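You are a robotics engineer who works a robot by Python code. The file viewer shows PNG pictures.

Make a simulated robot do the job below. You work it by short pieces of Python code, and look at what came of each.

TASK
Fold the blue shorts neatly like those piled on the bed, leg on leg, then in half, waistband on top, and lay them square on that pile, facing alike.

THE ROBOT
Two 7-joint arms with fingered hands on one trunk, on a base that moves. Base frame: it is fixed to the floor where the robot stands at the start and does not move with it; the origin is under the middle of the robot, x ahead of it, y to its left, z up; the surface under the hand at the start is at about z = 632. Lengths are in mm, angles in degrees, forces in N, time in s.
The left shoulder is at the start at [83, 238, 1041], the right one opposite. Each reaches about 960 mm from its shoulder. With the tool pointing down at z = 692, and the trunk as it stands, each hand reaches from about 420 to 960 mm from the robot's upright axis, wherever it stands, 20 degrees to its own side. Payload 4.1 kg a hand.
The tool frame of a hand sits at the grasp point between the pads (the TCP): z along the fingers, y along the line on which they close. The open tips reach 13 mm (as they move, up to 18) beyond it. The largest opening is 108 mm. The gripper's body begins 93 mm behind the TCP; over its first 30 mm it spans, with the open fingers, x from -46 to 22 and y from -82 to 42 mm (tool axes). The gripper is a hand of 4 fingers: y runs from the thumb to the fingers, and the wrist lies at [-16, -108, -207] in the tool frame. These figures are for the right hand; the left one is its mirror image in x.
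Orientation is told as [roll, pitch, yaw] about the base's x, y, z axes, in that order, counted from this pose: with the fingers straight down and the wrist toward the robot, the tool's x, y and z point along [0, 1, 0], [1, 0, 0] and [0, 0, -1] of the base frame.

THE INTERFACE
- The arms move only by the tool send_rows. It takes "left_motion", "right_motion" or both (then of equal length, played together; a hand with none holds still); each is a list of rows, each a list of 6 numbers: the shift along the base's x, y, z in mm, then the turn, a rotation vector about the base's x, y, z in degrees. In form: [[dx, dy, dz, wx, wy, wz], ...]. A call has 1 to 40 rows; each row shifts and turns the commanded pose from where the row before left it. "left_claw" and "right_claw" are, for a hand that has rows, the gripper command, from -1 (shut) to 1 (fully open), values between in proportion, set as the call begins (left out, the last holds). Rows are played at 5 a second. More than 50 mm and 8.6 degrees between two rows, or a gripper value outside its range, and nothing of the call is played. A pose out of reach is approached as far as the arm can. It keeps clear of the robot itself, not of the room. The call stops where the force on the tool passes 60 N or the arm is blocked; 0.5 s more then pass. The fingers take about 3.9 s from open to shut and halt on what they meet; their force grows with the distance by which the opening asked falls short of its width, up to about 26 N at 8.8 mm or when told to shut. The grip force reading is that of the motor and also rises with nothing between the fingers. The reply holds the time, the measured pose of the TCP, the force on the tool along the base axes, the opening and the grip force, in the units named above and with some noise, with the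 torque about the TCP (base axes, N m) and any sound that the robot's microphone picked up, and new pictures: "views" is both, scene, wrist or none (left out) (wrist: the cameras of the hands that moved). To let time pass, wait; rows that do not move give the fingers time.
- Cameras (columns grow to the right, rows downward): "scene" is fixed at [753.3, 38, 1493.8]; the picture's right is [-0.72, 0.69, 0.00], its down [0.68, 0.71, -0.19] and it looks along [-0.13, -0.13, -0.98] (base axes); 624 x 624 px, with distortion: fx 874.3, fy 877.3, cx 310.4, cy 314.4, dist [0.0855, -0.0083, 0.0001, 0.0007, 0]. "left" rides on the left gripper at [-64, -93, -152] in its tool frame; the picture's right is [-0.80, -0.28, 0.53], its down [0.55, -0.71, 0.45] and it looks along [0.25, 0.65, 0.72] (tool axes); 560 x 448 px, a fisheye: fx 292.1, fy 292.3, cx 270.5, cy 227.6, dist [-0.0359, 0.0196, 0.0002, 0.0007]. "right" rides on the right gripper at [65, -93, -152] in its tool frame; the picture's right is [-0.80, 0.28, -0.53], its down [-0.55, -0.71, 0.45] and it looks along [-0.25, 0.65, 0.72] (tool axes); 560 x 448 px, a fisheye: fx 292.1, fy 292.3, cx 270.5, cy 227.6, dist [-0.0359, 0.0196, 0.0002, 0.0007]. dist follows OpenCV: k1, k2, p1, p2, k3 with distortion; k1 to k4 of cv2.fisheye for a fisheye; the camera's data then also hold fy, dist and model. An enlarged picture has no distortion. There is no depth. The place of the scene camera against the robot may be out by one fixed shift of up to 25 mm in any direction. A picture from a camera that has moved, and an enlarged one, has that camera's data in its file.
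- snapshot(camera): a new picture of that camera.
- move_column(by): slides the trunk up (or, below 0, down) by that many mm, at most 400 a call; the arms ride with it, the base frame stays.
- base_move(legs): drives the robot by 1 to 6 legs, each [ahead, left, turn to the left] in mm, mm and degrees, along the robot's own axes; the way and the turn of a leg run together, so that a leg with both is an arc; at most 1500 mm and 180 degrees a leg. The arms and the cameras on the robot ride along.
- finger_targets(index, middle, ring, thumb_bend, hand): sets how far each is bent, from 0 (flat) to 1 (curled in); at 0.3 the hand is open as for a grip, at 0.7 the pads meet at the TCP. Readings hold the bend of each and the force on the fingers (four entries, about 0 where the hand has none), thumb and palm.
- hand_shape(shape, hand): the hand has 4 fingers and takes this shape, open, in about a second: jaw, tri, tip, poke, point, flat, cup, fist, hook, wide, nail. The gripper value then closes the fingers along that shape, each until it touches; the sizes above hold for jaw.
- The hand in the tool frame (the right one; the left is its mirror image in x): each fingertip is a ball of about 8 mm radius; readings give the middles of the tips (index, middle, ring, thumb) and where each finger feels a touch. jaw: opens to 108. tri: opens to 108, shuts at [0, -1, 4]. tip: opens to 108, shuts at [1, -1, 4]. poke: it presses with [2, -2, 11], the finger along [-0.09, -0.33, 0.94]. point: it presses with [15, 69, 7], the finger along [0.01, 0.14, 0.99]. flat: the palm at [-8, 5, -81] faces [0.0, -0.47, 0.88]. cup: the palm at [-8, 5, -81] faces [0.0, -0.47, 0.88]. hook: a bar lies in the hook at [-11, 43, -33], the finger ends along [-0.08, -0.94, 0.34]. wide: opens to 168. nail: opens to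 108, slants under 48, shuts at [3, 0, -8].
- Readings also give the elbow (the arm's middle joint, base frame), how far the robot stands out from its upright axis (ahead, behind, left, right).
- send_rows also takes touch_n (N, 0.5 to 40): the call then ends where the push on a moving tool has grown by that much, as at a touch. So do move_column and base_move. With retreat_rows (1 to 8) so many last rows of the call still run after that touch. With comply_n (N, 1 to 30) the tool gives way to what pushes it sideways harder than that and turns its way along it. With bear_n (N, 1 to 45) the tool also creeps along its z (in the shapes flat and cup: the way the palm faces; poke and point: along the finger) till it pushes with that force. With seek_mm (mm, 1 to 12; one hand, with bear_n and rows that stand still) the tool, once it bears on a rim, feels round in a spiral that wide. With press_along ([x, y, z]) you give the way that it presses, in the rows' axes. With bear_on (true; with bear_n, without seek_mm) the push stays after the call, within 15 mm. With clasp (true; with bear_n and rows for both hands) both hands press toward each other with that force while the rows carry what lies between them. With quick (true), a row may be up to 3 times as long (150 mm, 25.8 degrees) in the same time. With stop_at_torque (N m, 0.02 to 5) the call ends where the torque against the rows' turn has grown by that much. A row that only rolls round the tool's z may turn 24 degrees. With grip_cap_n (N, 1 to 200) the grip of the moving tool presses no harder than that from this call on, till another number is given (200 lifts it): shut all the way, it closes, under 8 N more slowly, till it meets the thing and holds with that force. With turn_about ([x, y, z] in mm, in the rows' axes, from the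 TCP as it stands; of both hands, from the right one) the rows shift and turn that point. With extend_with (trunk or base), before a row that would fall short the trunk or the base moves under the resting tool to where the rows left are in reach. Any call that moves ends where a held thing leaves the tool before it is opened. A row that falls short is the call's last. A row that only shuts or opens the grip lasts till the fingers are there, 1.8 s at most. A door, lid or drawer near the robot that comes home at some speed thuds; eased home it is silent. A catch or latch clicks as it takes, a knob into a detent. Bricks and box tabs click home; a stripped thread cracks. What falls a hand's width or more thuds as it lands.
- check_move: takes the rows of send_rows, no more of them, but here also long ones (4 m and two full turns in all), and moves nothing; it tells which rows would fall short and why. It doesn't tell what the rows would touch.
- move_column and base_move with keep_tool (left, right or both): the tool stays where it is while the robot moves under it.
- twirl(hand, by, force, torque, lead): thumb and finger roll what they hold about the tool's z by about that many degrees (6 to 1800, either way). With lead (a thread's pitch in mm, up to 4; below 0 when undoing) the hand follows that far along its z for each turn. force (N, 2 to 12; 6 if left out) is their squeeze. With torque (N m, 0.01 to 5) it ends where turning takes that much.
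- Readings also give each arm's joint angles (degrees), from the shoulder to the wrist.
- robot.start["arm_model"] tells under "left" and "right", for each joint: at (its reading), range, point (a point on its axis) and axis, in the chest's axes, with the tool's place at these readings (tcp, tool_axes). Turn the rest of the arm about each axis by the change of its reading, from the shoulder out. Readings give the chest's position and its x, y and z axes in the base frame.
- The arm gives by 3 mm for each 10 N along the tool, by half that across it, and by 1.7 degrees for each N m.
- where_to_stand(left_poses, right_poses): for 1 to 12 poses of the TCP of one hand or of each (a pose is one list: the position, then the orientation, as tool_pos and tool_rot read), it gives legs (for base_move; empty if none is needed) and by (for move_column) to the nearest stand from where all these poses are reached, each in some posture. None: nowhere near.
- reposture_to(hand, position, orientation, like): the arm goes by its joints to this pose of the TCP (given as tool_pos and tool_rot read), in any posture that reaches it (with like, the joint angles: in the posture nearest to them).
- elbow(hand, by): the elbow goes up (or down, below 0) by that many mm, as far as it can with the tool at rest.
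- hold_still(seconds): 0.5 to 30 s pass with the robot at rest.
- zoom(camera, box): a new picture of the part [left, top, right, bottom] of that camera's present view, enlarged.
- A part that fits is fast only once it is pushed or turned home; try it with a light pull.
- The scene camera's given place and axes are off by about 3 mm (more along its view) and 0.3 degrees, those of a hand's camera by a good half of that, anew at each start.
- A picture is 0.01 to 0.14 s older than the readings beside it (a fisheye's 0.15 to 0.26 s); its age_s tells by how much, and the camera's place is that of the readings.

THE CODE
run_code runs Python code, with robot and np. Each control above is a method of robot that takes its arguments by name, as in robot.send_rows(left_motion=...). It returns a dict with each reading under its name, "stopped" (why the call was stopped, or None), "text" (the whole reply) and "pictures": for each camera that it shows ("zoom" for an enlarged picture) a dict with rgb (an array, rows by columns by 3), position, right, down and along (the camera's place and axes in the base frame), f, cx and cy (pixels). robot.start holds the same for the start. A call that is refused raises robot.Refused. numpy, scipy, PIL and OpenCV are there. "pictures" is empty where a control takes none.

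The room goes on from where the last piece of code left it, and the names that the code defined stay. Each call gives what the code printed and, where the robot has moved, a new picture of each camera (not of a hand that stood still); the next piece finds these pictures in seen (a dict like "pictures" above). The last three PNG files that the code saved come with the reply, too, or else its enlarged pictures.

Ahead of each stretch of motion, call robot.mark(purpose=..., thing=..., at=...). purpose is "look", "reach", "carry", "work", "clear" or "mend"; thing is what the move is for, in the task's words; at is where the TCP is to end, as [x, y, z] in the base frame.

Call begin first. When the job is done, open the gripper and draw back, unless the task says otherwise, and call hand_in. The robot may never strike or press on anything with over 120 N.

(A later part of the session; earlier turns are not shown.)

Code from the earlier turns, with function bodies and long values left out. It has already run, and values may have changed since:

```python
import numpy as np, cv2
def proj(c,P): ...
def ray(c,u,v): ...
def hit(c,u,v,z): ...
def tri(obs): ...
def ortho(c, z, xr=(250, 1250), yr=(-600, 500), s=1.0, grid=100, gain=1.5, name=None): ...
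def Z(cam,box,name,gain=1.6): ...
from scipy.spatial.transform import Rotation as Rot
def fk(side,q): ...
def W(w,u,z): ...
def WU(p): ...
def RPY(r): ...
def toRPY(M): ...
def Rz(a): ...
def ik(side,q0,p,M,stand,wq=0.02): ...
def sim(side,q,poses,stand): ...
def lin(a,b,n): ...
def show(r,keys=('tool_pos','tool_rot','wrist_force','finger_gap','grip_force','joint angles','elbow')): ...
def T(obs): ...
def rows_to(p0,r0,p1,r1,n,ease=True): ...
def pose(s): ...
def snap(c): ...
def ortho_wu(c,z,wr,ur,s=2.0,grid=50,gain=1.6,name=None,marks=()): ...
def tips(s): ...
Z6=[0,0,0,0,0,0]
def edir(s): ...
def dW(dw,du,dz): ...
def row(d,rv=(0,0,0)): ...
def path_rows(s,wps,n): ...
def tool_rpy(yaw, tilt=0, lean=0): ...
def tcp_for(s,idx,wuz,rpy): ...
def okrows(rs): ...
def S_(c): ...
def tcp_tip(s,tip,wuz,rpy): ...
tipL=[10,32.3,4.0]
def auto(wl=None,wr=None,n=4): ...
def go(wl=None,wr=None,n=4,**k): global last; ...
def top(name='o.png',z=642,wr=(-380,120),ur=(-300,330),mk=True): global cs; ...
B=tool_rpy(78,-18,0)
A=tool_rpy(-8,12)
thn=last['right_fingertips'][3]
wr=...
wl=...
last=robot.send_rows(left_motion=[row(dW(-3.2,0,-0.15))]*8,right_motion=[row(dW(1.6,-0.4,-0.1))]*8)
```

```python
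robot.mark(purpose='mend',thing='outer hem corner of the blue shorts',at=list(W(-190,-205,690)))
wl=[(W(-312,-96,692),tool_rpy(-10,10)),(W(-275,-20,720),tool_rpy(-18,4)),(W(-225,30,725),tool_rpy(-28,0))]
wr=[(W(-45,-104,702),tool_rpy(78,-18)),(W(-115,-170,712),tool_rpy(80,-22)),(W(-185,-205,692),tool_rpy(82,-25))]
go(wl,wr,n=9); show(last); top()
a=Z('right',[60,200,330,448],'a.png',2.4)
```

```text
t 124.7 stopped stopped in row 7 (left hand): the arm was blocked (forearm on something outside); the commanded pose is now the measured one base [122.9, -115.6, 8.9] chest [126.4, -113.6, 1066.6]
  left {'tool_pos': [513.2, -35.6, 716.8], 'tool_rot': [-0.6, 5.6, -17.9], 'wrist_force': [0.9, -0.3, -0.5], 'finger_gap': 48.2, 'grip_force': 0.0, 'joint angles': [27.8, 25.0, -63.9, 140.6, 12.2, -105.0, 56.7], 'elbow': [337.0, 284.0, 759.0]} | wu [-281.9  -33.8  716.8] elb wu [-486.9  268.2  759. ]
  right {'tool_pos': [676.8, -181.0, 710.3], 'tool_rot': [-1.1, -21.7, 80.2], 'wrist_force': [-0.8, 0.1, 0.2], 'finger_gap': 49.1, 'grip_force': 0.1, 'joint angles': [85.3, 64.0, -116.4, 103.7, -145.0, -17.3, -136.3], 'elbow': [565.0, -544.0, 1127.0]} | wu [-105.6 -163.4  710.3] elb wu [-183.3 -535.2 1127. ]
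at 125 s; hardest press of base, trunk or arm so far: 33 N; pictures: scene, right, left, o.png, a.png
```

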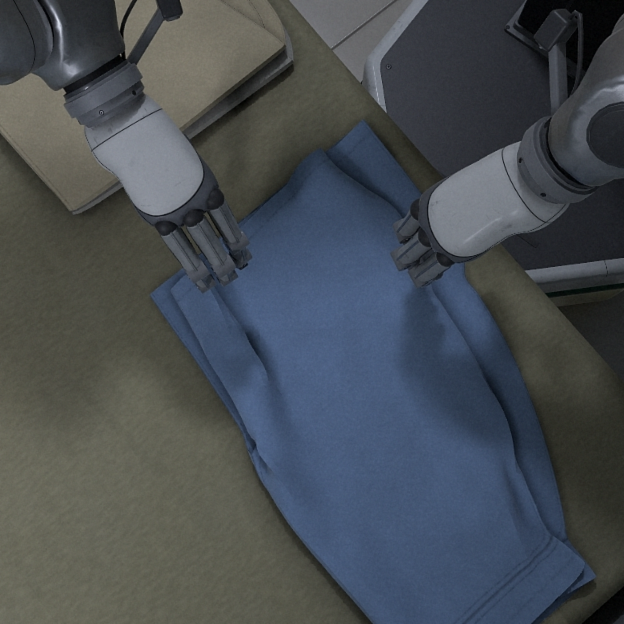

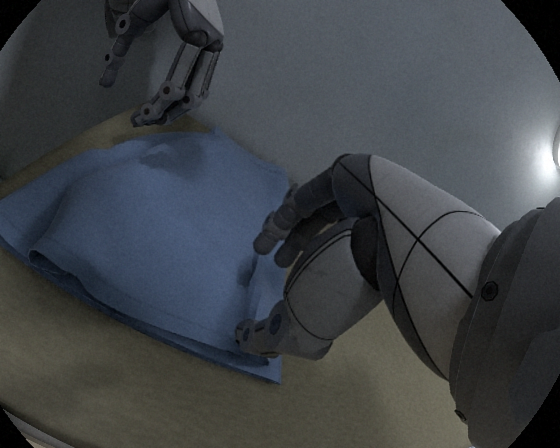

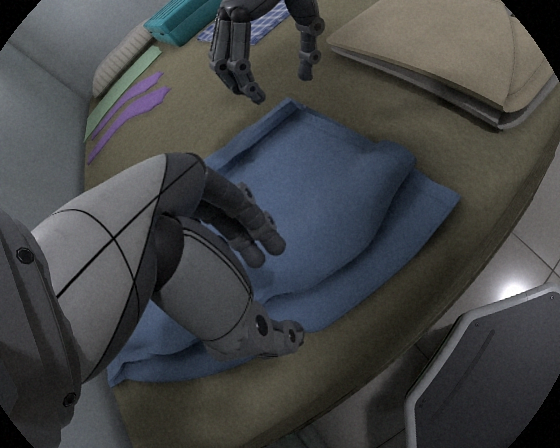

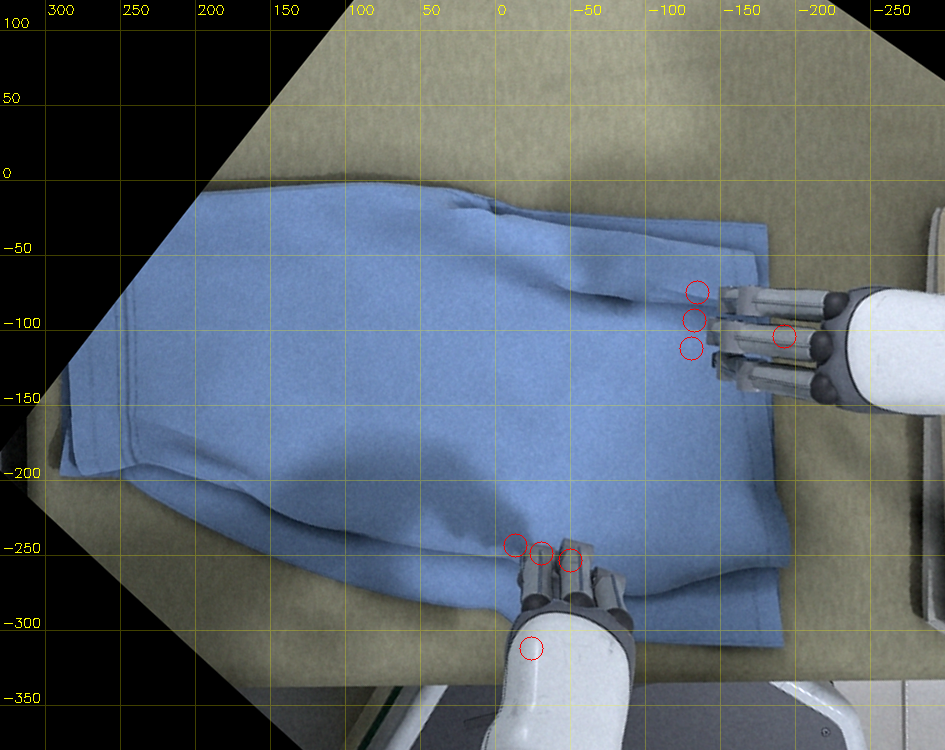

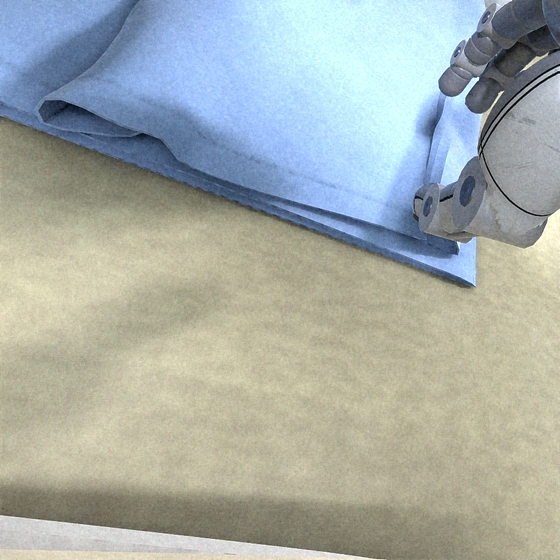

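```python
robot.mark(purpose='mend',thing='left elbow, away from the wall',at=list(pose('left')[0]))
last=robot.elbow(hand='left',by=-45); show(last); print(last['text'][:300]); print(last['stands out'])
a=Z('right',[15,225,125,325],'a.png',3.0); b=Z('right',[110,280,290,400],'b.png',2.6)
```

```text
t 125.6 stopped None base [122.8, -115.8, 8.9] chest [126.1, -114.0, 1066.4]
  left {'tool_pos': [513.1, -35.8, 716.7], 'tool_rot': [-0.8, 5.6, -17.9], 'wrist_force': [2.0, -1.0, 0.4], 'finger_gap': 48.2, 'grip_force': 0.1, 'joint angles': [17.7, 14.7, -54.8, 138.8, 4.9, -109.2, 40.4], 'elbow': [284.0, 219.0, 713.0]} | wu [-282.   -34.   716.7] elb wu [-533.6  198.6  713. ]
  right {'tool_pos': [676.7, -181.2, 710.1], 'tool_rot': [-1.0, -21.7, 80.2], 'wrist_force': [-1.2, 0.4, -0.1], 'finger_gap': 49.1, 'grip_force': 0.0, 'joint angles': [85.3, 63.9, -116.4, 103.6, -145.0, -17.3, -136.2], 'elbow': [565.0, -544.0, 1127.0]} | wu [-105.6 -163.7  710.1] elb wu [-183.3 -535.2 1127. ]
time_s: 125.6
left_tool_pos: [513.1, -35.8, 716.7]
left_tool_rot: [-0.8, 5.6, -17.9]
left_wrist_force: [2.0, -1.0, 0.4]
left_ft_torque: [0.07, 0.33, -0.03]
left_finger_gap: 48.2
left_grip_force: 0.1
left_shape: jaw
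left_bend: [0.52, 0.52, 0.52, 0.53]
left_finger forces: [0.0, 0.0, 0.0, 0.0, 0.0, 0.0
[600.0, 290.0, 390.0, 580.0]
at 126 s; hardest press of base, trunk or arm so far: 33 N; pictures: scene, a.png, b.png
```

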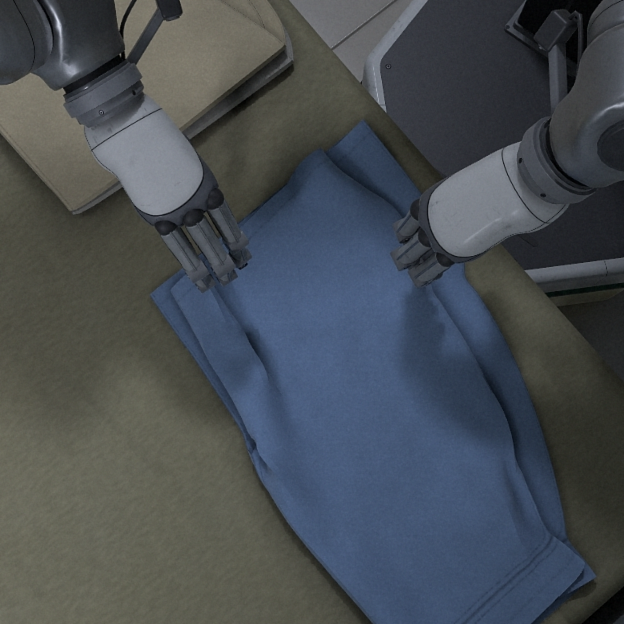

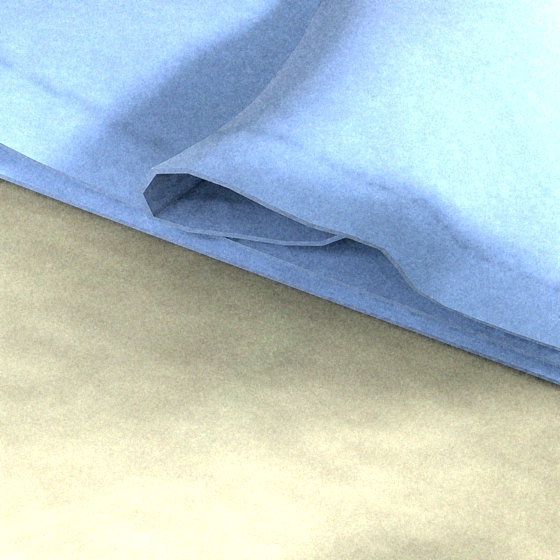

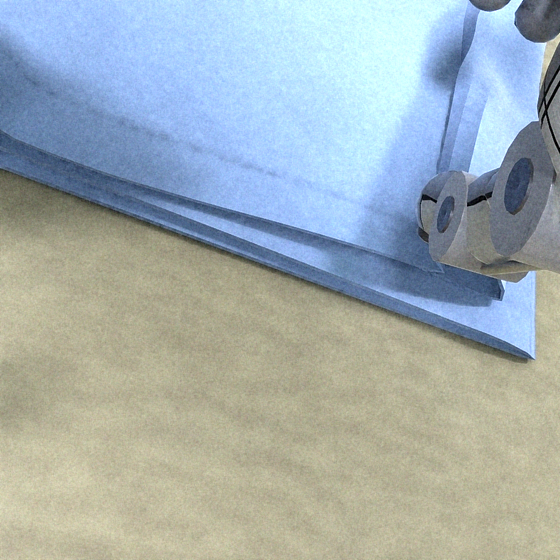

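```python
for z in (646,652,658): print(z,'seam',WU(hit(a,158,176,z)),'Z inner',WU(hit(a,345,240,z)),'Z outer',WU(hit(a,225,240,z-8)))
A=tool_rpy(-10,15); B=tool_rpy(80,-20)
thn=last['right_fingertips'][3]
wl=[(W(-215,-55,716),tool_rpy(-16,8)),(W(-110,-120,708),tool_rpy(-12,13)),(tcp_tip('left',tipL,(-44,-131,668),A),A),(tcp_tip('left',tipL,(-49,-131,650),A),A)]
wr=[(W(-165,-160,708),tool_rpy(80,-21)),(W(-228,-150,698),B),(tcp_tip('right',thn,(-244,-172,670),B),B),(tcp_tip('right',thn,(-247,-172,650),B),B)]
st=(122.8,-115.8,8.9,last['chest position'][2])
sim('left',np.array(last['left_joint angles']),[(*WU(p),r) for p,r in wl],st)
kw=auto(wl,wr,10); print(robot.check_move(**kw)['text'])
```

```text
646 seam [-255.3 -183.2  646. ] Z inner [-222.4 -180.2  646. ] Z outer [-240.6 -185.2  638. ]
652 seam [-252.8 -187.3  652. ] Z inner [-221.  -184.4  652. ] Z outer [-238.7 -189.1  644. ]
658 seam [-250.3 -191.4  658. ] Z inner [-219.7 -188.6  658. ] Z outer [-236.8 -192.9  650. ]
l [-215.  -55.  716.] [  0.   8. -16.] err 0.0 [  26.    9.  -51.  125.   10. -108.   41.] elb [-476.  170.  731.] wr [-289.  -25.  936.]
l [-110. -120.  708.] [ -0.  13. -12.] err 0.0 [  39.   -1.  -48.   98.   15. -102.   43.] elb [-392.  104.  779.] wr [-167.  -97.  934.]
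l [ -74.9 -138.5  680.2] [ -0.  15. -10.] err 0.0 [ 43.  -4. -48.  85.  16. -96.  44.] elb [-374.   82.  796.] wr [-124. -118.  908.]
l [ -79.9 -138.5  662.2] [ -0.  15. -10.] err 0.0 [ 41.  -4. -49.  85.  15. -94.  45.] elb [-382.   84.  789.] wr [-129. -118.  890.]
every row is in reach
left fingertips at the last pose, as now bent (base frame): [[733.0, -172.0, 650.0], [736.0, -153.0, 650.0], [741.0, -136.0, 654.0], [674.0, -150.0, 668.0]]
right fingertips at the last pose, as now bent (base frame): [[534.0, -113.0, 670.0], [552.0, -117.0, 670.0], [570.0, -120.0, 674.0], [535.0, -176.0, 649.0]]
at 126 s; hardest press of base, trunk or arm so far: 33 N; pictures: scene
```

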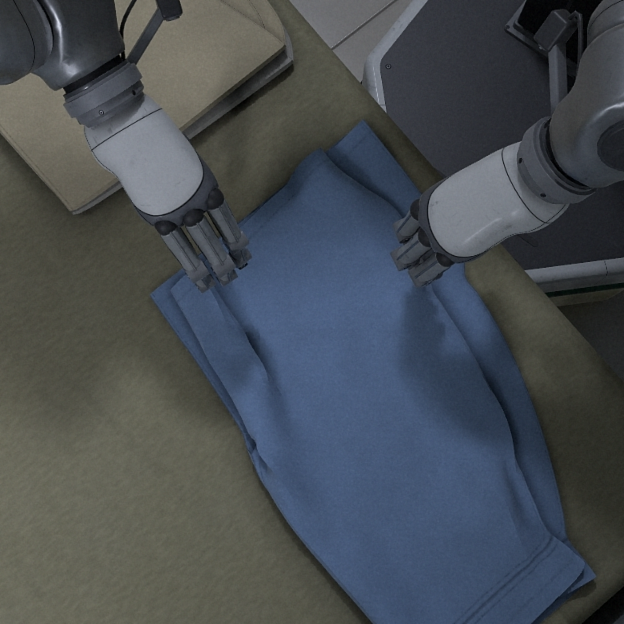

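```python
show(last)
top()
c=snap('scene')
from PIL import Image
Image.fromarray(c['rgb']).save('sc.png')
print(wl,wr)
```

```text
t 125.6 stopped None base [122.8, -115.8, 8.9] chest [126.1, -114.0, 1066.4]
  left {'tool_pos': [513.1, -35.8, 716.7], 'tool_rot': [-0.8, 5.6, -17.9], 'wrist_force': [2.0, -1.0, 0.4], 'finger_gap': 48.2, 'grip_force': 0.1, 'joint angles': [17.7, 14.7, -54.8, 138.8, 4.9, -109.2, 40.4], 'elbow': [284.0, 219.0, 713.0]} | wu [-282.   -34.   716.7] elb wu [-533.6  198.6  713. ]
  right {'tool_pos': [676.7, -181.2, 710.1], 'tool_rot': [-1.0, -21.7, 80.2], 'wrist_force': [-1.2, 0.4, -0.1], 'finger_gap': 49.1, 'grip_force': 0.0, 'joint angles': [85.3, 63.9, -116.4, 103.6, -145.0, -17.3, -136.2], 'elbow': [565.0, -544.0, 1127.0]} | wu [-105.6 -163.7  710.1] elb wu [-183.3 -535.2 1127. ]
[(array([577.8, -62.9, 716. ]), array([  0.,   8., -16.])), (array([ 676.4, -137.3,  708. ]), array([ -0.,  13., -12.])), (array([ 709.6, -159. ,  680.2]), array([ -0.,  15., -10.])), (array([ 704.7, -158.5,  662.2]), array([ -0.,  15., -10.]))] [(array([ 617.9, -172.1,  708. ]), array([  0., -21.,  80.])), (array([ 556.1, -156.3,  698. ]), array([  0., -20.,  80.])), (array([ 540.1, -147. ,  683.3]), array([  0., -20.,  80.])), (array([ 537.2, -146.7,  663.3]), array([  0., -20.,  80.]))]
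at 126 s; hardest press of base, trunk or arm so far: 33 N; pictures: o.png, sc.png
```

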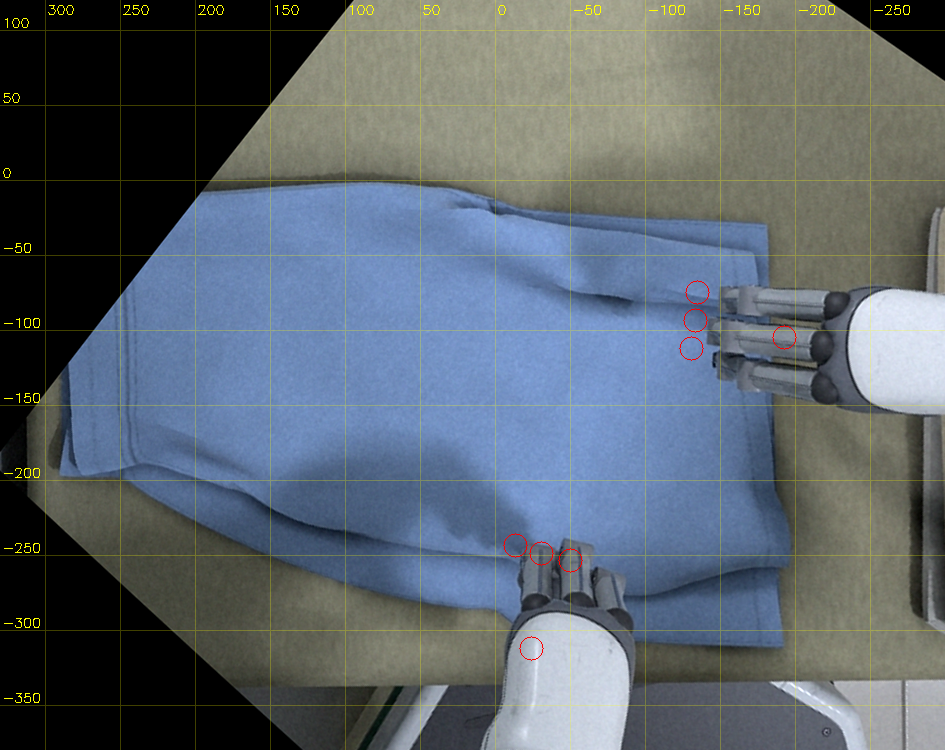

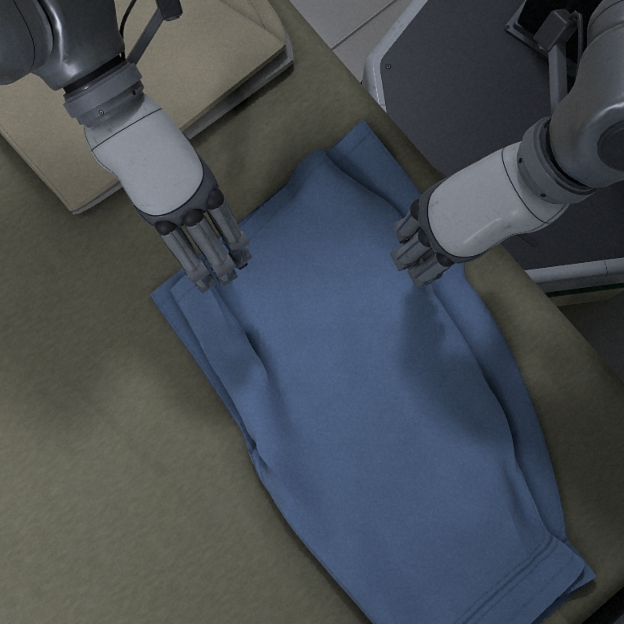

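```python
robot.mark(purpose='mend',thing='blue shorts',at=[float(x) for x in wr[-1][0]])
ok=go(wl,wr,n=10); print(ok); show(last)
print(tips('left'),tips('right'))
top()
```

```text
True
t 128.6 stopped None base [122.8, -115.8, 8.9] chest [126.9, -114.2, 1066.2]
  left {'tool_pos': [704.9, -158.2, 662.6], 'tool_rot': [0.2, 14.8, -10.1], 'wrist_force': [2.6, 1.4, -0.4], 'finger_gap': 48.2, 'grip_force': 0.1, 'joint angles': [52.6, 7.4, -64.7, 90.0, 31.0, -88.3, 62.0], 'elbow': [478.0, 155.0, 841.0]} | wu [ -79.7 -138.2  662.6] elb wu [-334.5  152.8  841. ]
  right {'tool_pos': [536.4, -146.5, 662.9], 'tool_rot': [0.2, -20.0, 79.9], 'wrist_force': [-0.4, -0.3, 0.9], 'finger_gap': 48.8, 'grip_force': 0.0, 'joint angles': [57.0, 65.9, -91.5, 121.7, -144.1, 6.9, -152.4], 'elbow': [519.0, -595.0, 1010.0]} | wu [-248.5 -142.1  662.9] elb wu [-224.4 -590.3 1010. ]
[array([ -50.9, -150.2,  650.6]), array([ -48.9, -130.6,  650.7]), array([ -45.3, -112.8,  654.2]), array([-110.8, -132.7,  667.6])] [array([-255.1, -109.4,  670.1]), array([-236.4, -111.5,  670.3]), array([-217.9, -113.1,  674.1]), array([-247.6, -171.4,  649.2])]
at 129 s; hardest press of base, trunk or arm so far: 33 N; pictures: scene, right, left, o.png
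```

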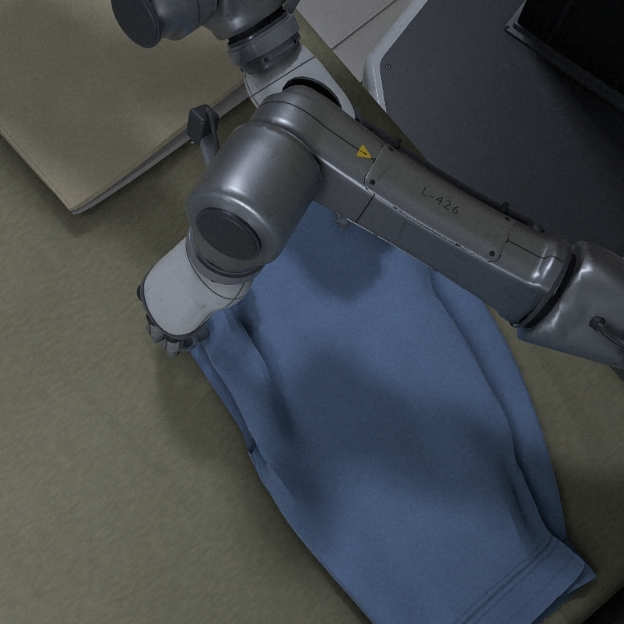

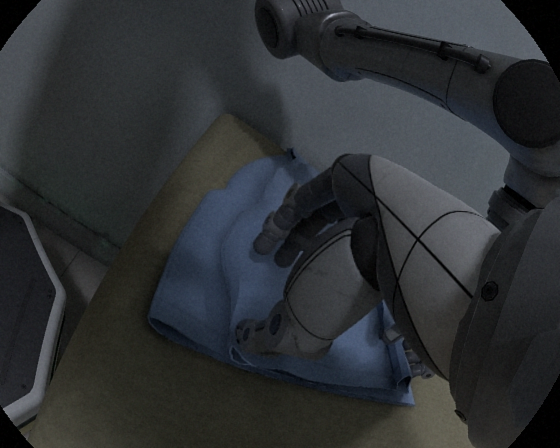

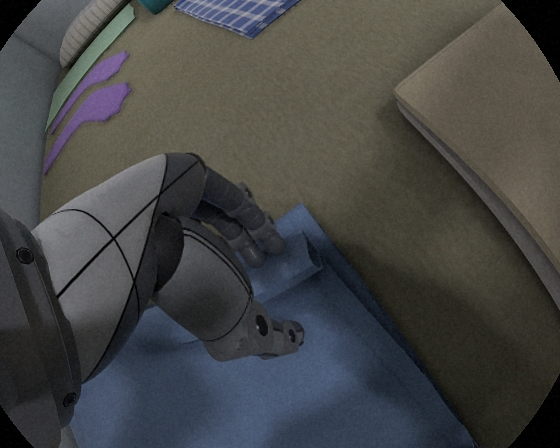

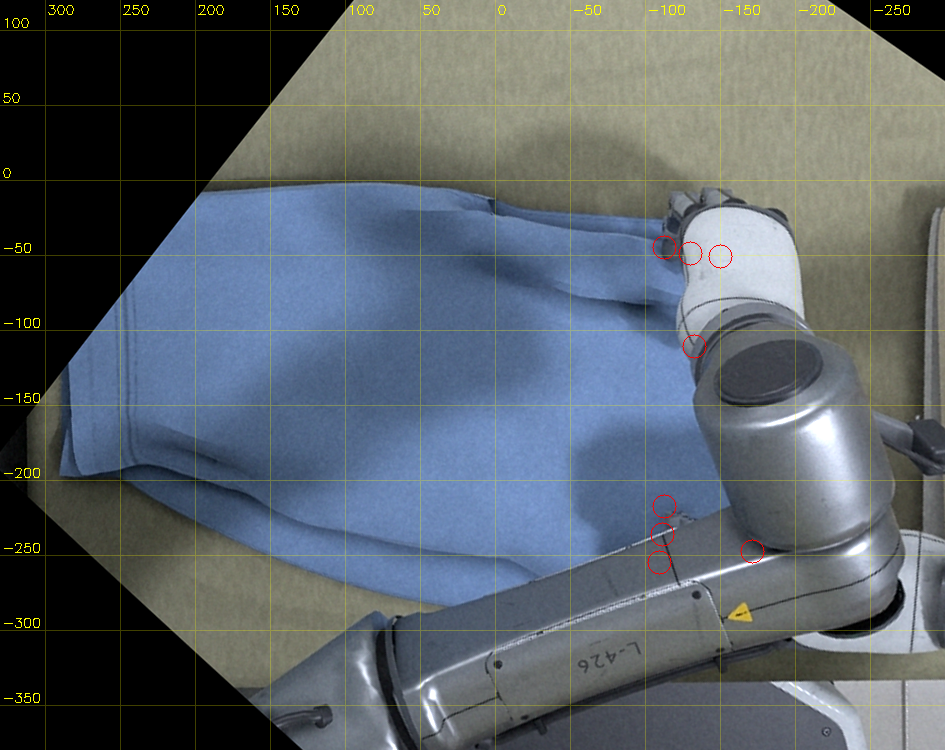

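```python
a=Z('right',[180,280,330,400],'a.png',2.2); b=Z('left',[220,180,370,300],'b.png',2.0); c=Z('right',[330,300,480,420],'c.png',2.2)
```

```text
at 129 s; hardest press of base, trunk or arm so far: 33 N; pictures: a.png, b.png, c.png
```

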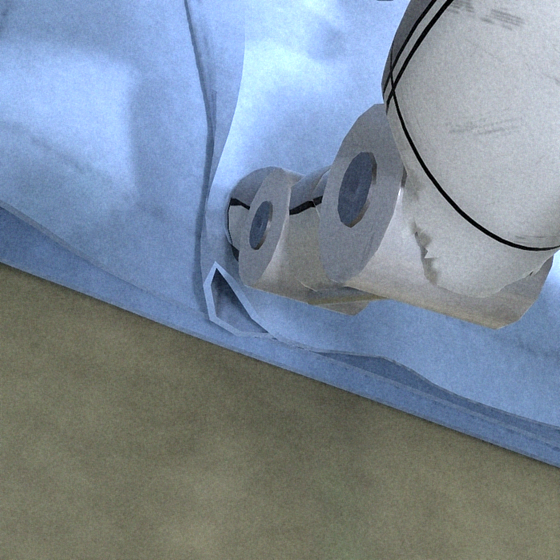

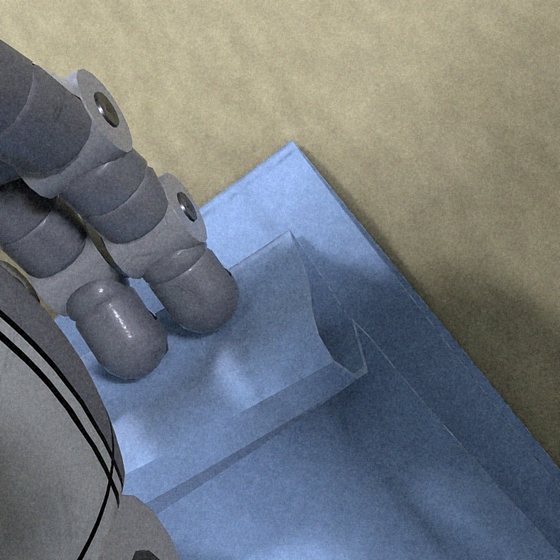

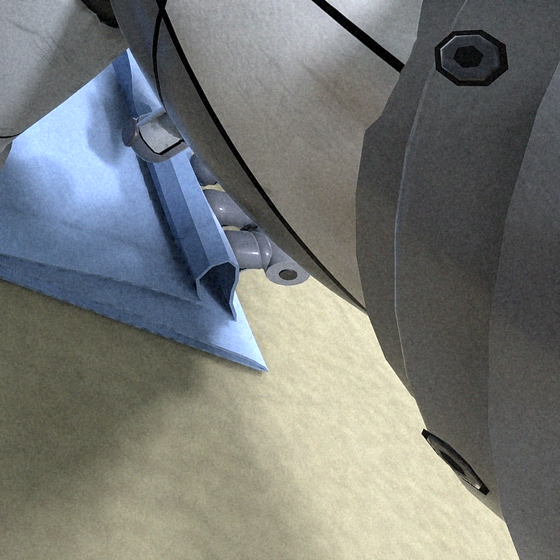

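```python
robot.mark(purpose='mend',thing='blue shorts',at=[float(x) for x in W(-277,-142,657)])
dn=row(dW(0,0,-2.0),[0,0,0])
last=robot.send_rows(left_motion=[dn]*2+[Z6]*4,right_motion=[dn]*2+[Z6]*4,bear_n=9,press_along=[0,0,-1])
show(last); print(tips('left'),tips('right'))
last=robot.send_rows(left_motion=[Z6]*7,right_motion=[row(dW(-4,0,0),[0,0,0])]*7,bear_n=9,press_along=[0,0,-1])
show(last); print(tips('left'),tips('right'))
a=Z('right',[150,260,330,400],'a.png',2.2); b=Z('left',[220,180,370,300],'b.png',2.0); c=Z('right',[330,300,480,420],'c.png',2.2)
```

```text
t 130.5 stopped None base [122.8, -115.8, 8.9] chest [124.8, -113.9, 1066.3]
  left {'tool_pos': [705.7, -158.8, 654.6], 'tool_rot': [0.1, 14.1, -10.0], 'wrist_force': [2.8, 2.4, 11.8], 'finger_gap': 46.9, 'grip_force': 0.1, 'joint angles': [51.9, 7.2, -65.3, 88.9, 29.9, -86.8, 62.0], 'elbow': [475.0, 154.0, 837.0]} | wu [ -78.8 -138.7  654.6] elb wu [-337.4  151.5  837. ]
  right {'tool_pos': [536.4, -146.5, 658.7], 'tool_rot': [0.1, -19.5, 79.9], 'wrist_force': [-0.5, -1.1, 9.3], 'finger_gap': 47.3, 'grip_force': 0.1, 'joint angles': [57.1, 65.4, -91.9, 121.0, -144.2, 7.0, -152.4], 'elbow': [521.0, -593.0, 1009.0]} | wu [-248.5 -142.1  658.7] elb wu [-222.6 -588.1 1009. ]
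[array([ -51.1, -149.2,  643.3]), array([ -48.5, -130.6,  643.8]), array([ -44.4, -113.3,  646.6]), array([-110. , -133.3,  659.2])] [array([-255.1, -109.4,  665.6]), array([-236.3, -111.4,  665.8]), array([-217.9, -113. ,  669.7]), array([-248.1, -170. ,  646.3])]
t 132.4 stopped None base [122.8, -115.8, 8.9] chest [125.4, -113.9, 1066.3]
  left {'tool_pos': [705.2, -158.3, 655.3], 'tool_rot': [0.1, 14.4, -10.1], 'wrist_force': [0.0, 3.1, 9.4], 'finger_gap': 47.3, 'grip_force': 0.1, 'joint angles': [52.0, 7.2, -65.2, 89.1, 30.2, -87.1, 61.8], 'elbow': [475.0, 154.0, 838.0]} | wu [ -79.4 -138.2  655.3] elb wu [-337.4  151.5  838. ]
  right {'tool_pos': [511.0, -143.3, 658.3], 'tool_rot': [-0.3, -19.6, 80.3], 'wrist_force': [3.3, -0.4, 9.9], 'finger_gap': 49.5, 'grip_force': 0.0, 'joint angles': [51.1, 65.6, -86.7, 125.0, -146.4, 11.6, -153.7], 'elbow': [505.0, -603.0, 987.0]} | wu [-274.1 -141.2  658.3] elb wu [-237.6 -599.5  987. ]
[array([ -51.2, -149.5,  643.4]), array([ -49. , -131.7,  643.2]), array([ -45. , -112.9,  647.1]), array([-110.5, -132.8,  660.1])] [array([-280.9, -108.6,  665.2]), array([-262.1, -110.6,  665.5]), array([-243.7, -112. ,  669.5]), array([-273.5, -171.8,  644. ])]
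at 132 s; hardest press of base, trunk or arm so far: 33 N; pictures: scene, right, left, a.png, b.png, c.png
```

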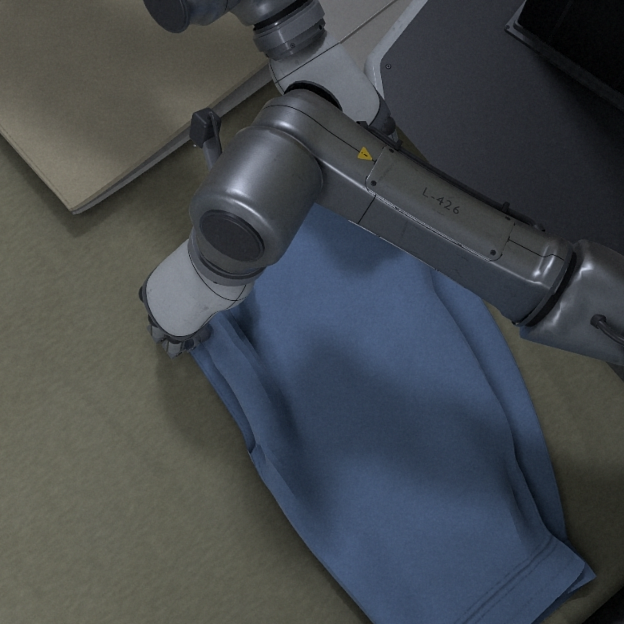

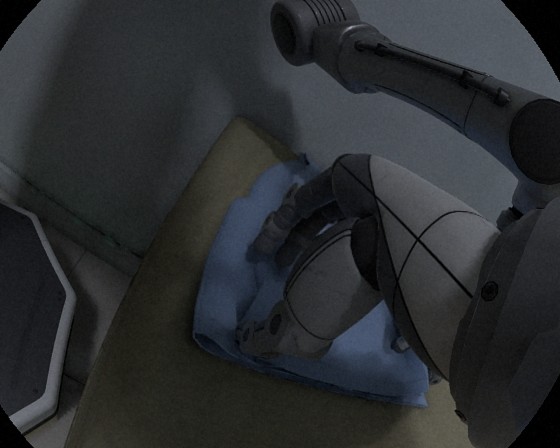

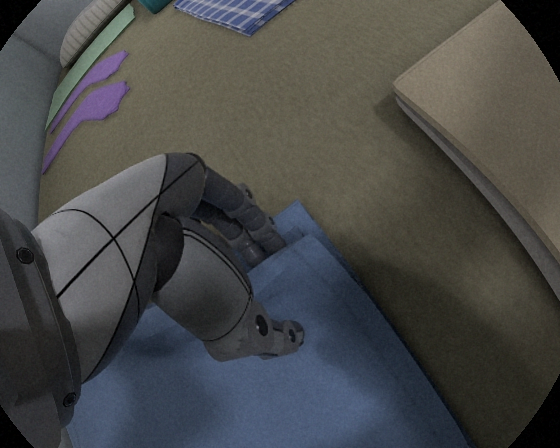

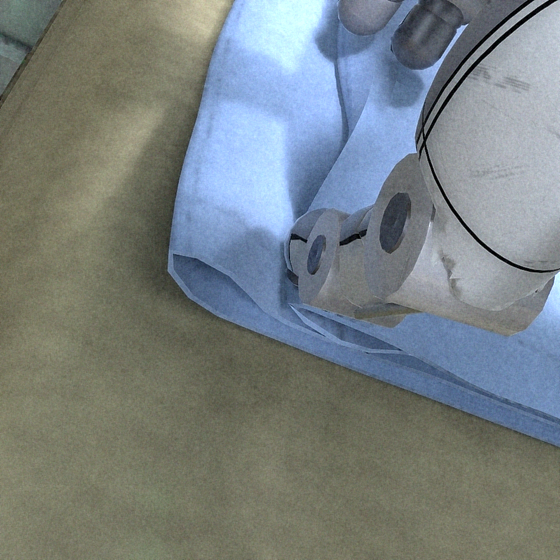

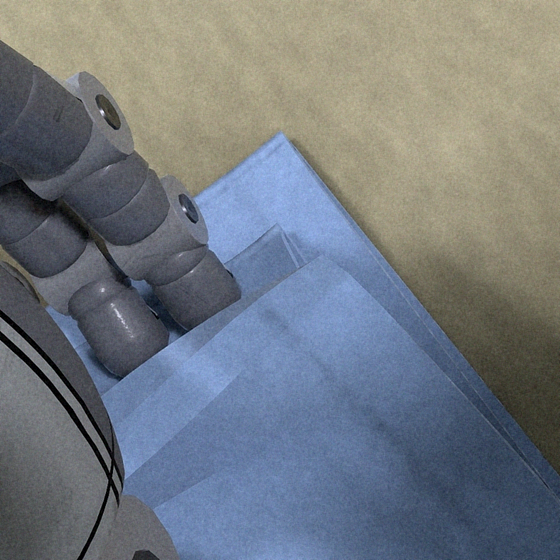

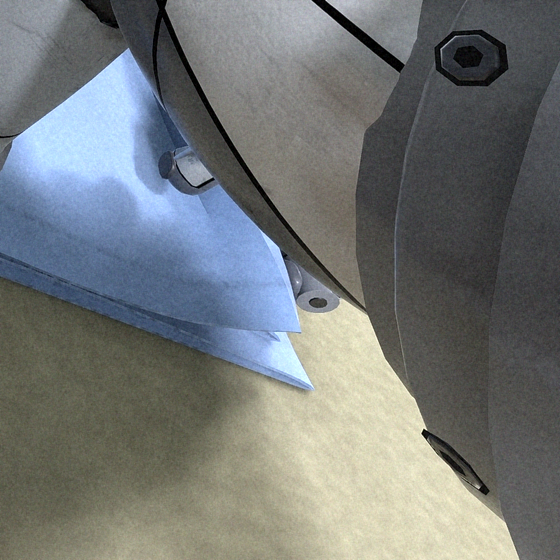

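```python
a=Z('right',[185,310,335,400],'a.png',2.4); c=Z('right',[290,340,440,430],'c.png',2.4)
cr=snap('right'); ortho_wu(cr,640,(-350,20),(-260,60),s=2.2,gain=2.2,name='o.png',marks=tips('right')+tips('left'))
```

```text
at 132 s; hardest press of base, trunk or arm so far: 33 N; pictures: a.png, c.png, o.png
```

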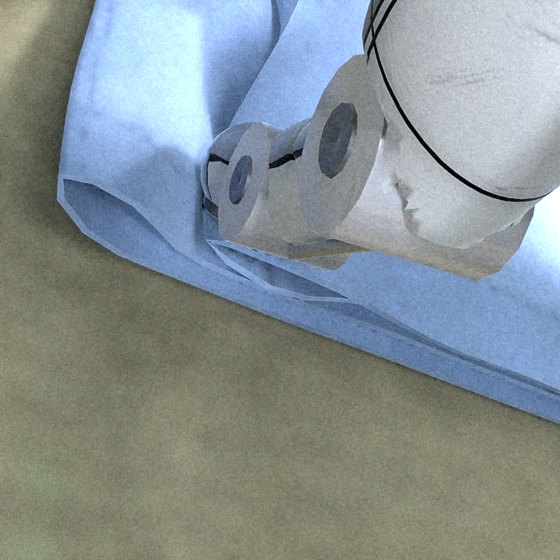

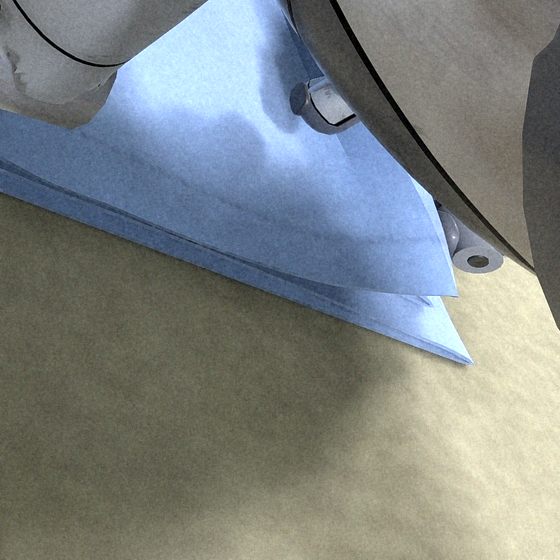

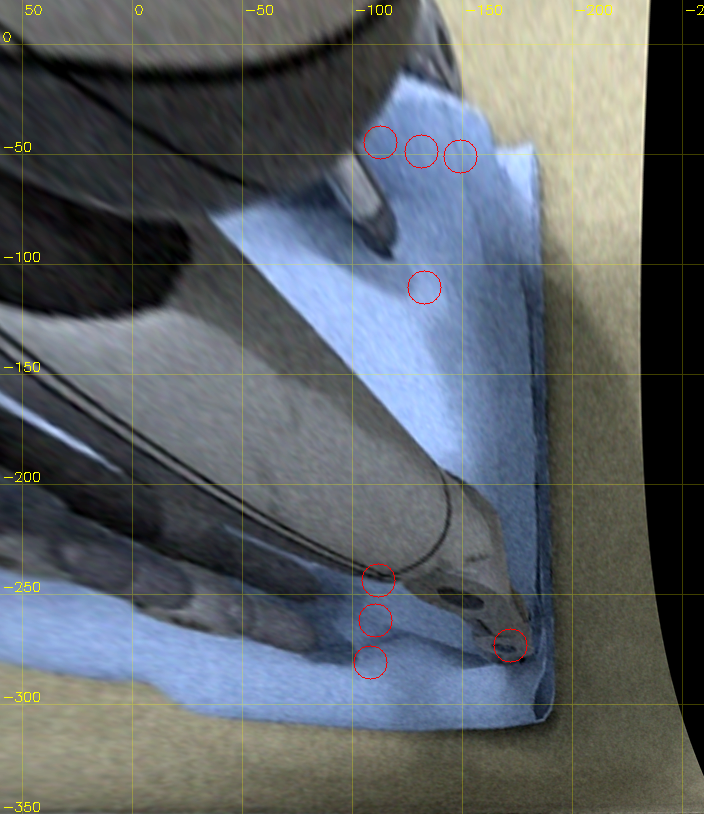

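```python
a=Z('right',[230,330,310,400],'a.png',2.8); b=Z('left',[275,205,355,285],'b.png',2.4); c=Z('left',[320,250,480,448],'c.png',2.4)
```

```text
at 132 s; hardest press of base, trunk or arm so far: 33 N; pictures: a.png, b.png, c.png
```

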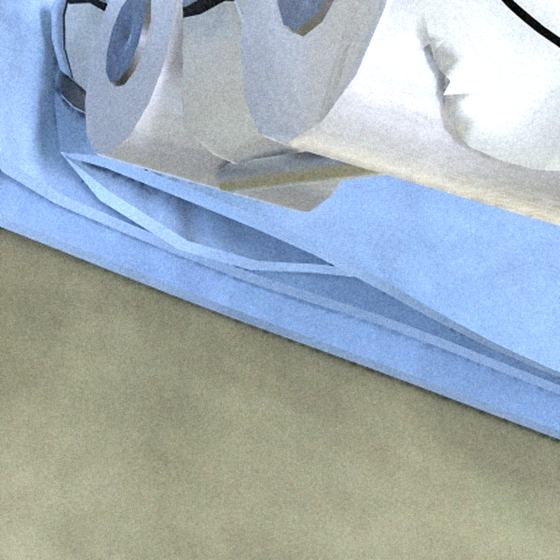

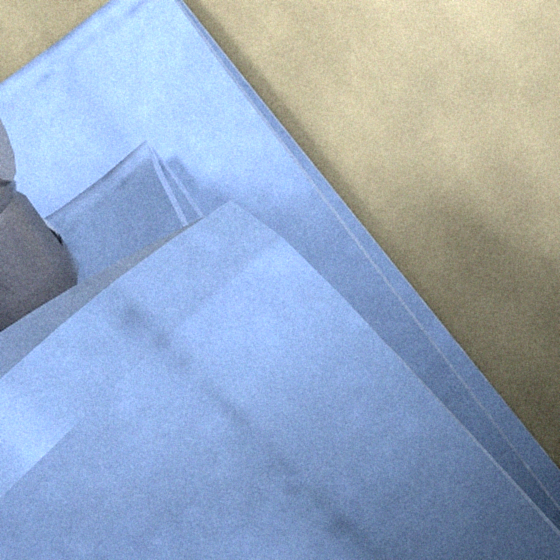

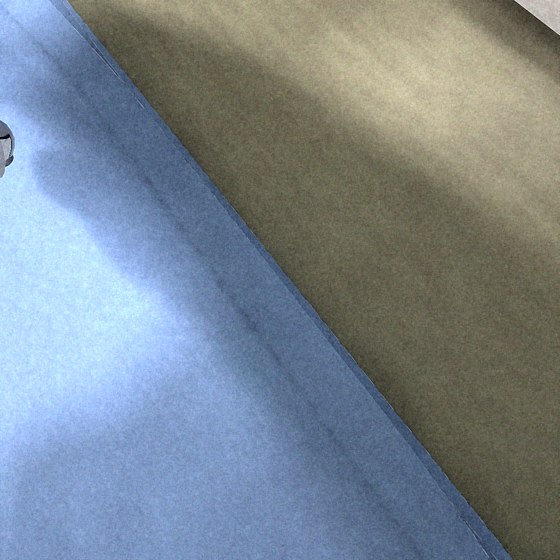

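```python
robot.mark(purpose='mend',thing='blue shorts',at=[float(x) for x in W(-298,-142,657)])
last=robot.send_rows(left_motion=[Z6]*6,right_motion=[row(dW(-4,0,0),[0,0,0])]*6,bear_n=8,press_along=[0,0,-1])
show(last); print(tips('left'),tips('right'))
a=Z('right',[170,280,350,410],'a.png',2.4); b=Z('left',[220,180,370,300],'b.png',2.0)
cr=snap('right'); ortho_wu(cr,640,(-350,20),(-260,160),s=2.0,gain=2.2,name='o.png',marks=tips('right')+tips('left'))
```

```text
t 134.1 stopped None base [122.8, -115.8, 8.9] chest [125.6, -113.9, 1066.3]
  left {'tool_pos': [705.1, -158.6, 655.5], 'tool_rot': [0.1, 14.4, -10.1], 'wrist_force': [0.0, 3.1, 8.0], 'finger_gap': 48.2, 'grip_force': 0.1, 'joint angles': [52.0, 7.2, -65.2, 89.1, 30.2, -87.1, 61.8], 'elbow': [475.0, 154.0, 838.0]} | wu [ -79.4 -138.5  655.5] elb wu [-337.4  151.5  838. ]
  right {'tool_pos': [487.0, -141.8, 657.5], 'tool_rot': [-0.4, -19.6, 80.3], 'wrist_force': [5.5, -0.8, 9.6], 'finger_gap': 48.0, 'grip_force': 0.0, 'joint angles': [45.8, 65.5, -82.7, 128.4, -148.8, 15.4, -154.1], 'elbow': [489.0, -611.0, 969.0]} | wu [-298.2 -141.9  657.5] elb wu [-252.8 -609.   969. ]
[array([ -50.9, -150. ,  643.4]), array([ -49.4, -131. ,  643.7]), array([ -45. , -113.2,  647.3]), array([-110.6, -133.1,  660.3])] [array([-304.9, -109.3,  664.4]), array([-286.1, -111.3,  664.8]), array([-267.7, -112.8,  668.8]), array([-297.3, -170.4,  643.9])]
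at 134 s; hardest press of base, trunk or arm so far: 33 N; pictures: scene, right, a.png, b.png, o.png
```

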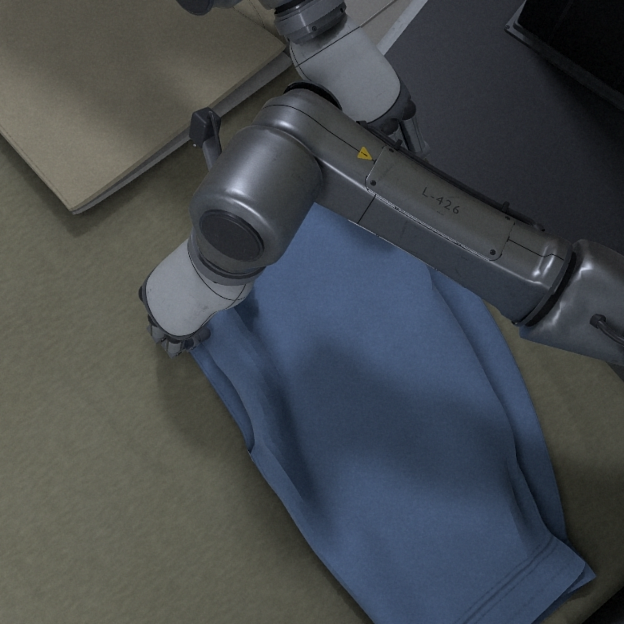

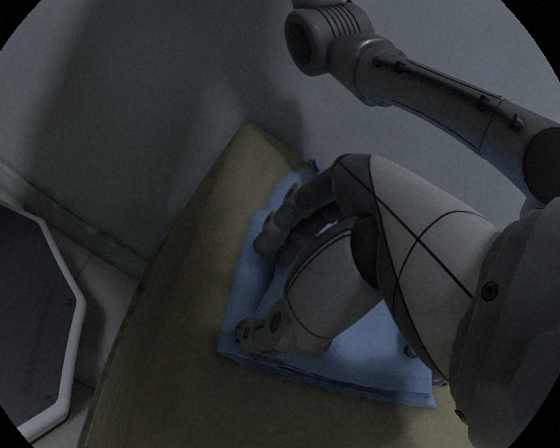

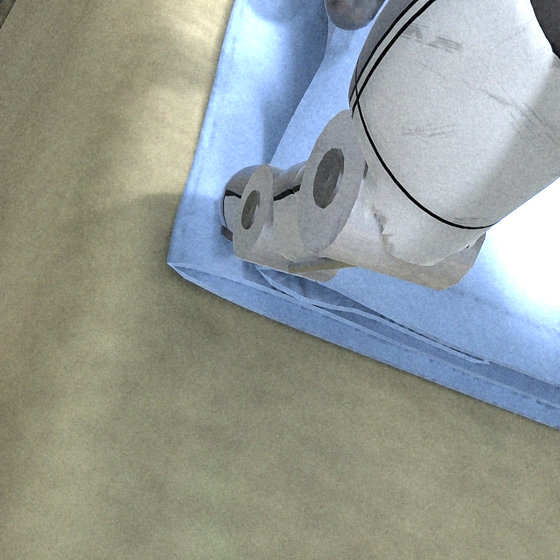

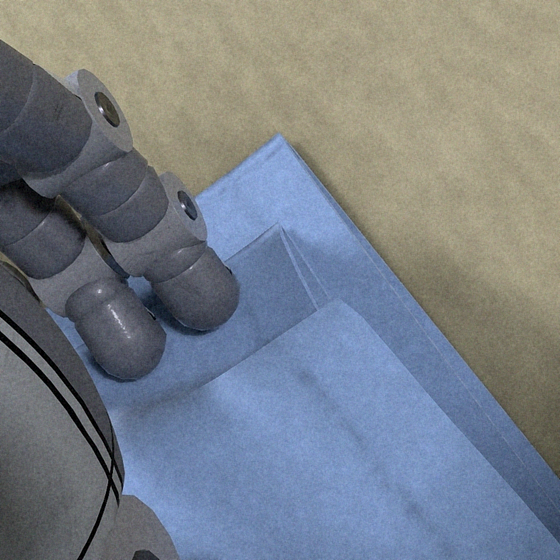

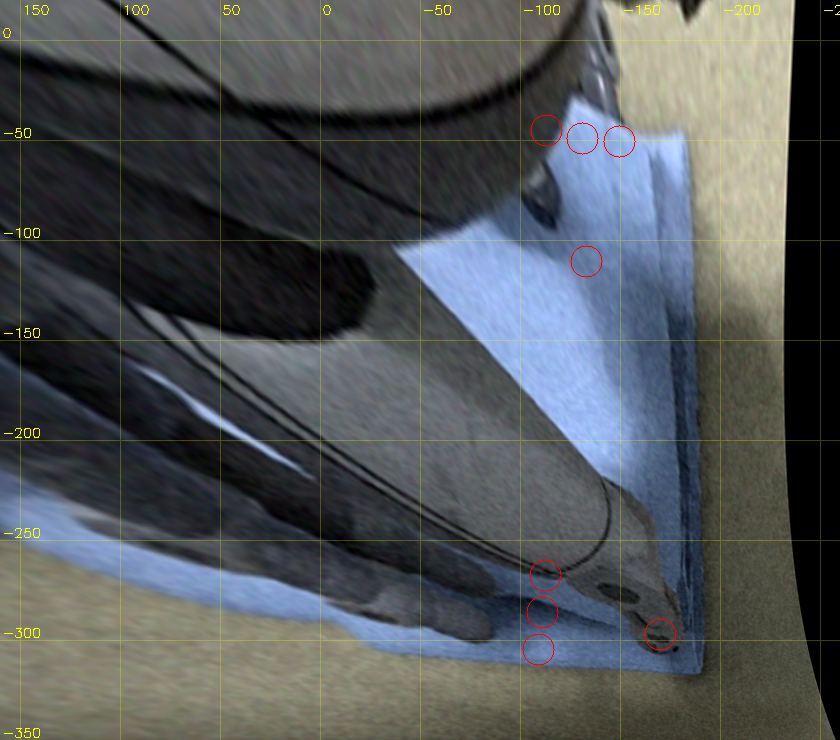

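```python
b=W(-663,-220,0); ST=(b[0],b[1],33.9,1066.3); print(ST)
def trans(st0,st1,p,rpy):
    # pose riding with the base from st0 to st1
    Rr=Rz(st1[2]-st0[2]); q=Rr@(np.array(p)-np.array([st0[0],st0[1],0]))+np.array([st1[0],st1[1],st1[3]-st0[3]])
    return q,toRPY(Rr@RPY(rpy))
ST0=(122.8,-115.8,8.9,1066.3)
def simp(side,q,poses,stand,p0,r0,n=6,verbose=True):
    from scipy.spatial.transform import Slerp
    for (w,u,z,rpy) in poses:
        p1=W(w,u,z); sl=Slerp([0,1],Rot.from_matrix(np.array([RPY(r0),RPY(rpy)]))); em=0
        for t in np.linspace(0,1,n+1)[1:]:
            q,e,pts=ik(side,q,p0+(p1-p0)*t,sl(t).as_matrix(),stand); em=max(em,e)
        if verbose: print(side[0],np.array([w,u,z]).round(0),np.array(rpy).round(0),'err %.1f'%em,q.round(0),'elb',WU(pts[3]).round(0),'wr',WU(pts[5]).round(0))
        p0,r0=p1,rpy
    return q,p0,r0
qr=np.array(last['right_joint angles']); p,r=pose('right')
qr,p,r=simp('right',qr,[(-290,-145,700,tool_rpy(78,-15)),(-170,-150,760,tool_rpy(62,-5))],ST0,p,r)
p,r=trans(ST0,ST,p,r); print(WU(p),r)
qr2,p2,r2=simp('right',qr,[(-130,150,750,tool_rpy(85,0)),(-100,270,650,tool_rpy(85,0)),(-100,230,760,tool_rpy(85,0)),(-100,60,860,tool_rpy(85,-10)),(-105,-100,790,tool_rpy(85,-25)),(-110,-165,665,tool_rpy(85,-33)),(-110,-200,740,tool_rpy(85,-20)),(-50,0,780,tool_rpy(85,15)),(-40,50,660,tool_rpy(85,30))],ST,p,r)
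print()
ql=np.array(last['left_joint angles']); p,r=pose('left')
ql,p,r=simp('left',ql,[(-80,-120,700,tool_rpy(-8,10)),(-170,20,740,tool_rpy(5,-5)),(-281,47,730,tool_rpy(20,-20))],ST0,p,r)
p,r=trans(ST0,ST,p,r); print(WU(p),r)
ql2,p3,r3=simp('left',ql,[(-300,90,750,tool_rpy(70,10)),(-245,50,660,tool_rpy(85,30))],ST,p,r)
```

```text
(np.float64(116.51299586537857), np.float64(-185.81773412353772), 33.9, 1066.3)
r [-290 -145  700] [  0. -15.  78.] err 0.0 [  53.   68.  -82.  133. -141.   23. -152.] elb [-236. -605. 1006.] wr [-292. -304.  872.]
r [-170 -150  760] [ 0. -5. 62.] err 0.0 [  70.   69.  -83.  123. -119.   33. -151.] elb [-209. -581. 1081.] wr [-204. -272.  957.]
[-215.9  -11.8  760. ] [-0. -5. 87.]
r [-130  150  750] [ 0.  0. 85.] err 4.8 [  84.   47.  -98.   86.  -90.   28. -172.] elb [ -72. -255. 1099.] wr [-120.   40.  957.]
r [-100  270  650] [ 0.  0. 85.] err 30.1 [  80.   25. -103.   56.  -90.   21. -172.] elb [-127. -138. 1023.] wr [-127.  147.  853.]
r [-100  230  760] [ 0.  0. 85.] err 28.0 [  85.   38.  -95.   72.  -90.   31. -172.] elb [ -92. -195. 1087.] wr [-114.  113.  964.]
r [-100   60  860] [  0. -10.  85.] err 17.3 [  89.   69.  -97.  105.  -90.   22. -172.] elb [ -73. -391. 1165.] wr [-103.  -84. 1044.]
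r [-105 -100  790] [  0. -25.  85.] err 12.3 [ 103.   81. -143.  113. -113.  -26. -161.] elb [-104. -469. 1208.] wr [ -88. -286.  932.]
r [-110 -165  665] [  0. -33.  85.] err 0.0 [  69.   78. -129.  100. -115.  -46. -172.] elb [ -90. -490. 1089.] wr [ -93. -368.  780.]
r [-110 -200  740] [  0. -20.  85.] err 0.0 [  98.   90. -145.  113. -129.  -26. -154.] elb [-125. -526. 1191.] wr [ -93. -372.  898.]
r [-50   0 780] [ 0. 15. 85.] err 29.2 [ 118.   44. -147.   98. -164.  -12.  -75.] elb [-132. -224. 1278.] wr [-31. -83. 990.]
r [-40  50 660] [-0. 30. 85.] err 54.5 [ 103.   28. -147.   78. -164.  -17.  -70.] elb [-134. -134. 1169.] wr [-15. -12. 879.]

l [ -80 -120  700] [-0. 10. -8.] err 0.0 [ 52.  10. -63.  97.  28. -91.  64.] elb [-339.  172.  845.] wr [-150. -100.  923.]
l [-170   20  740] [-0. -5.  5.] err 0.0 [  38.   29.  -64.  129.    7. -102.   75.] elb [-437.  294.  810.] wr [-297.   13.  937.]
l [-281   47  730] [ -0. -20.  20.] err 0.0 [  23.   28.  -79.  137.  -32. -115.   82.] elb [-529.  281.  750.] wr [-444.  -12.  888.]
[-399.7  119.8  730. ] [ -0. -20.  45.]
l [-300   90  750] [ 0. 10. 70.] err 13.2 [  14.  -23.  -33.  110.  -44. -115.   50.] elb [-578.  -60.  736.] wr [-347.   21.  962.]
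l [-245   50  660] [-0. 30. 85.] err 16.2 [  18.  -23.  -25.   94.  -21. -115.   78.] elb [-558.  -44.  744.] wr [-272.   57.  887.]
at 134 s; hardest press of base, trunk or arm so far: 33 N; pictures: none, as the robot has not moved
```

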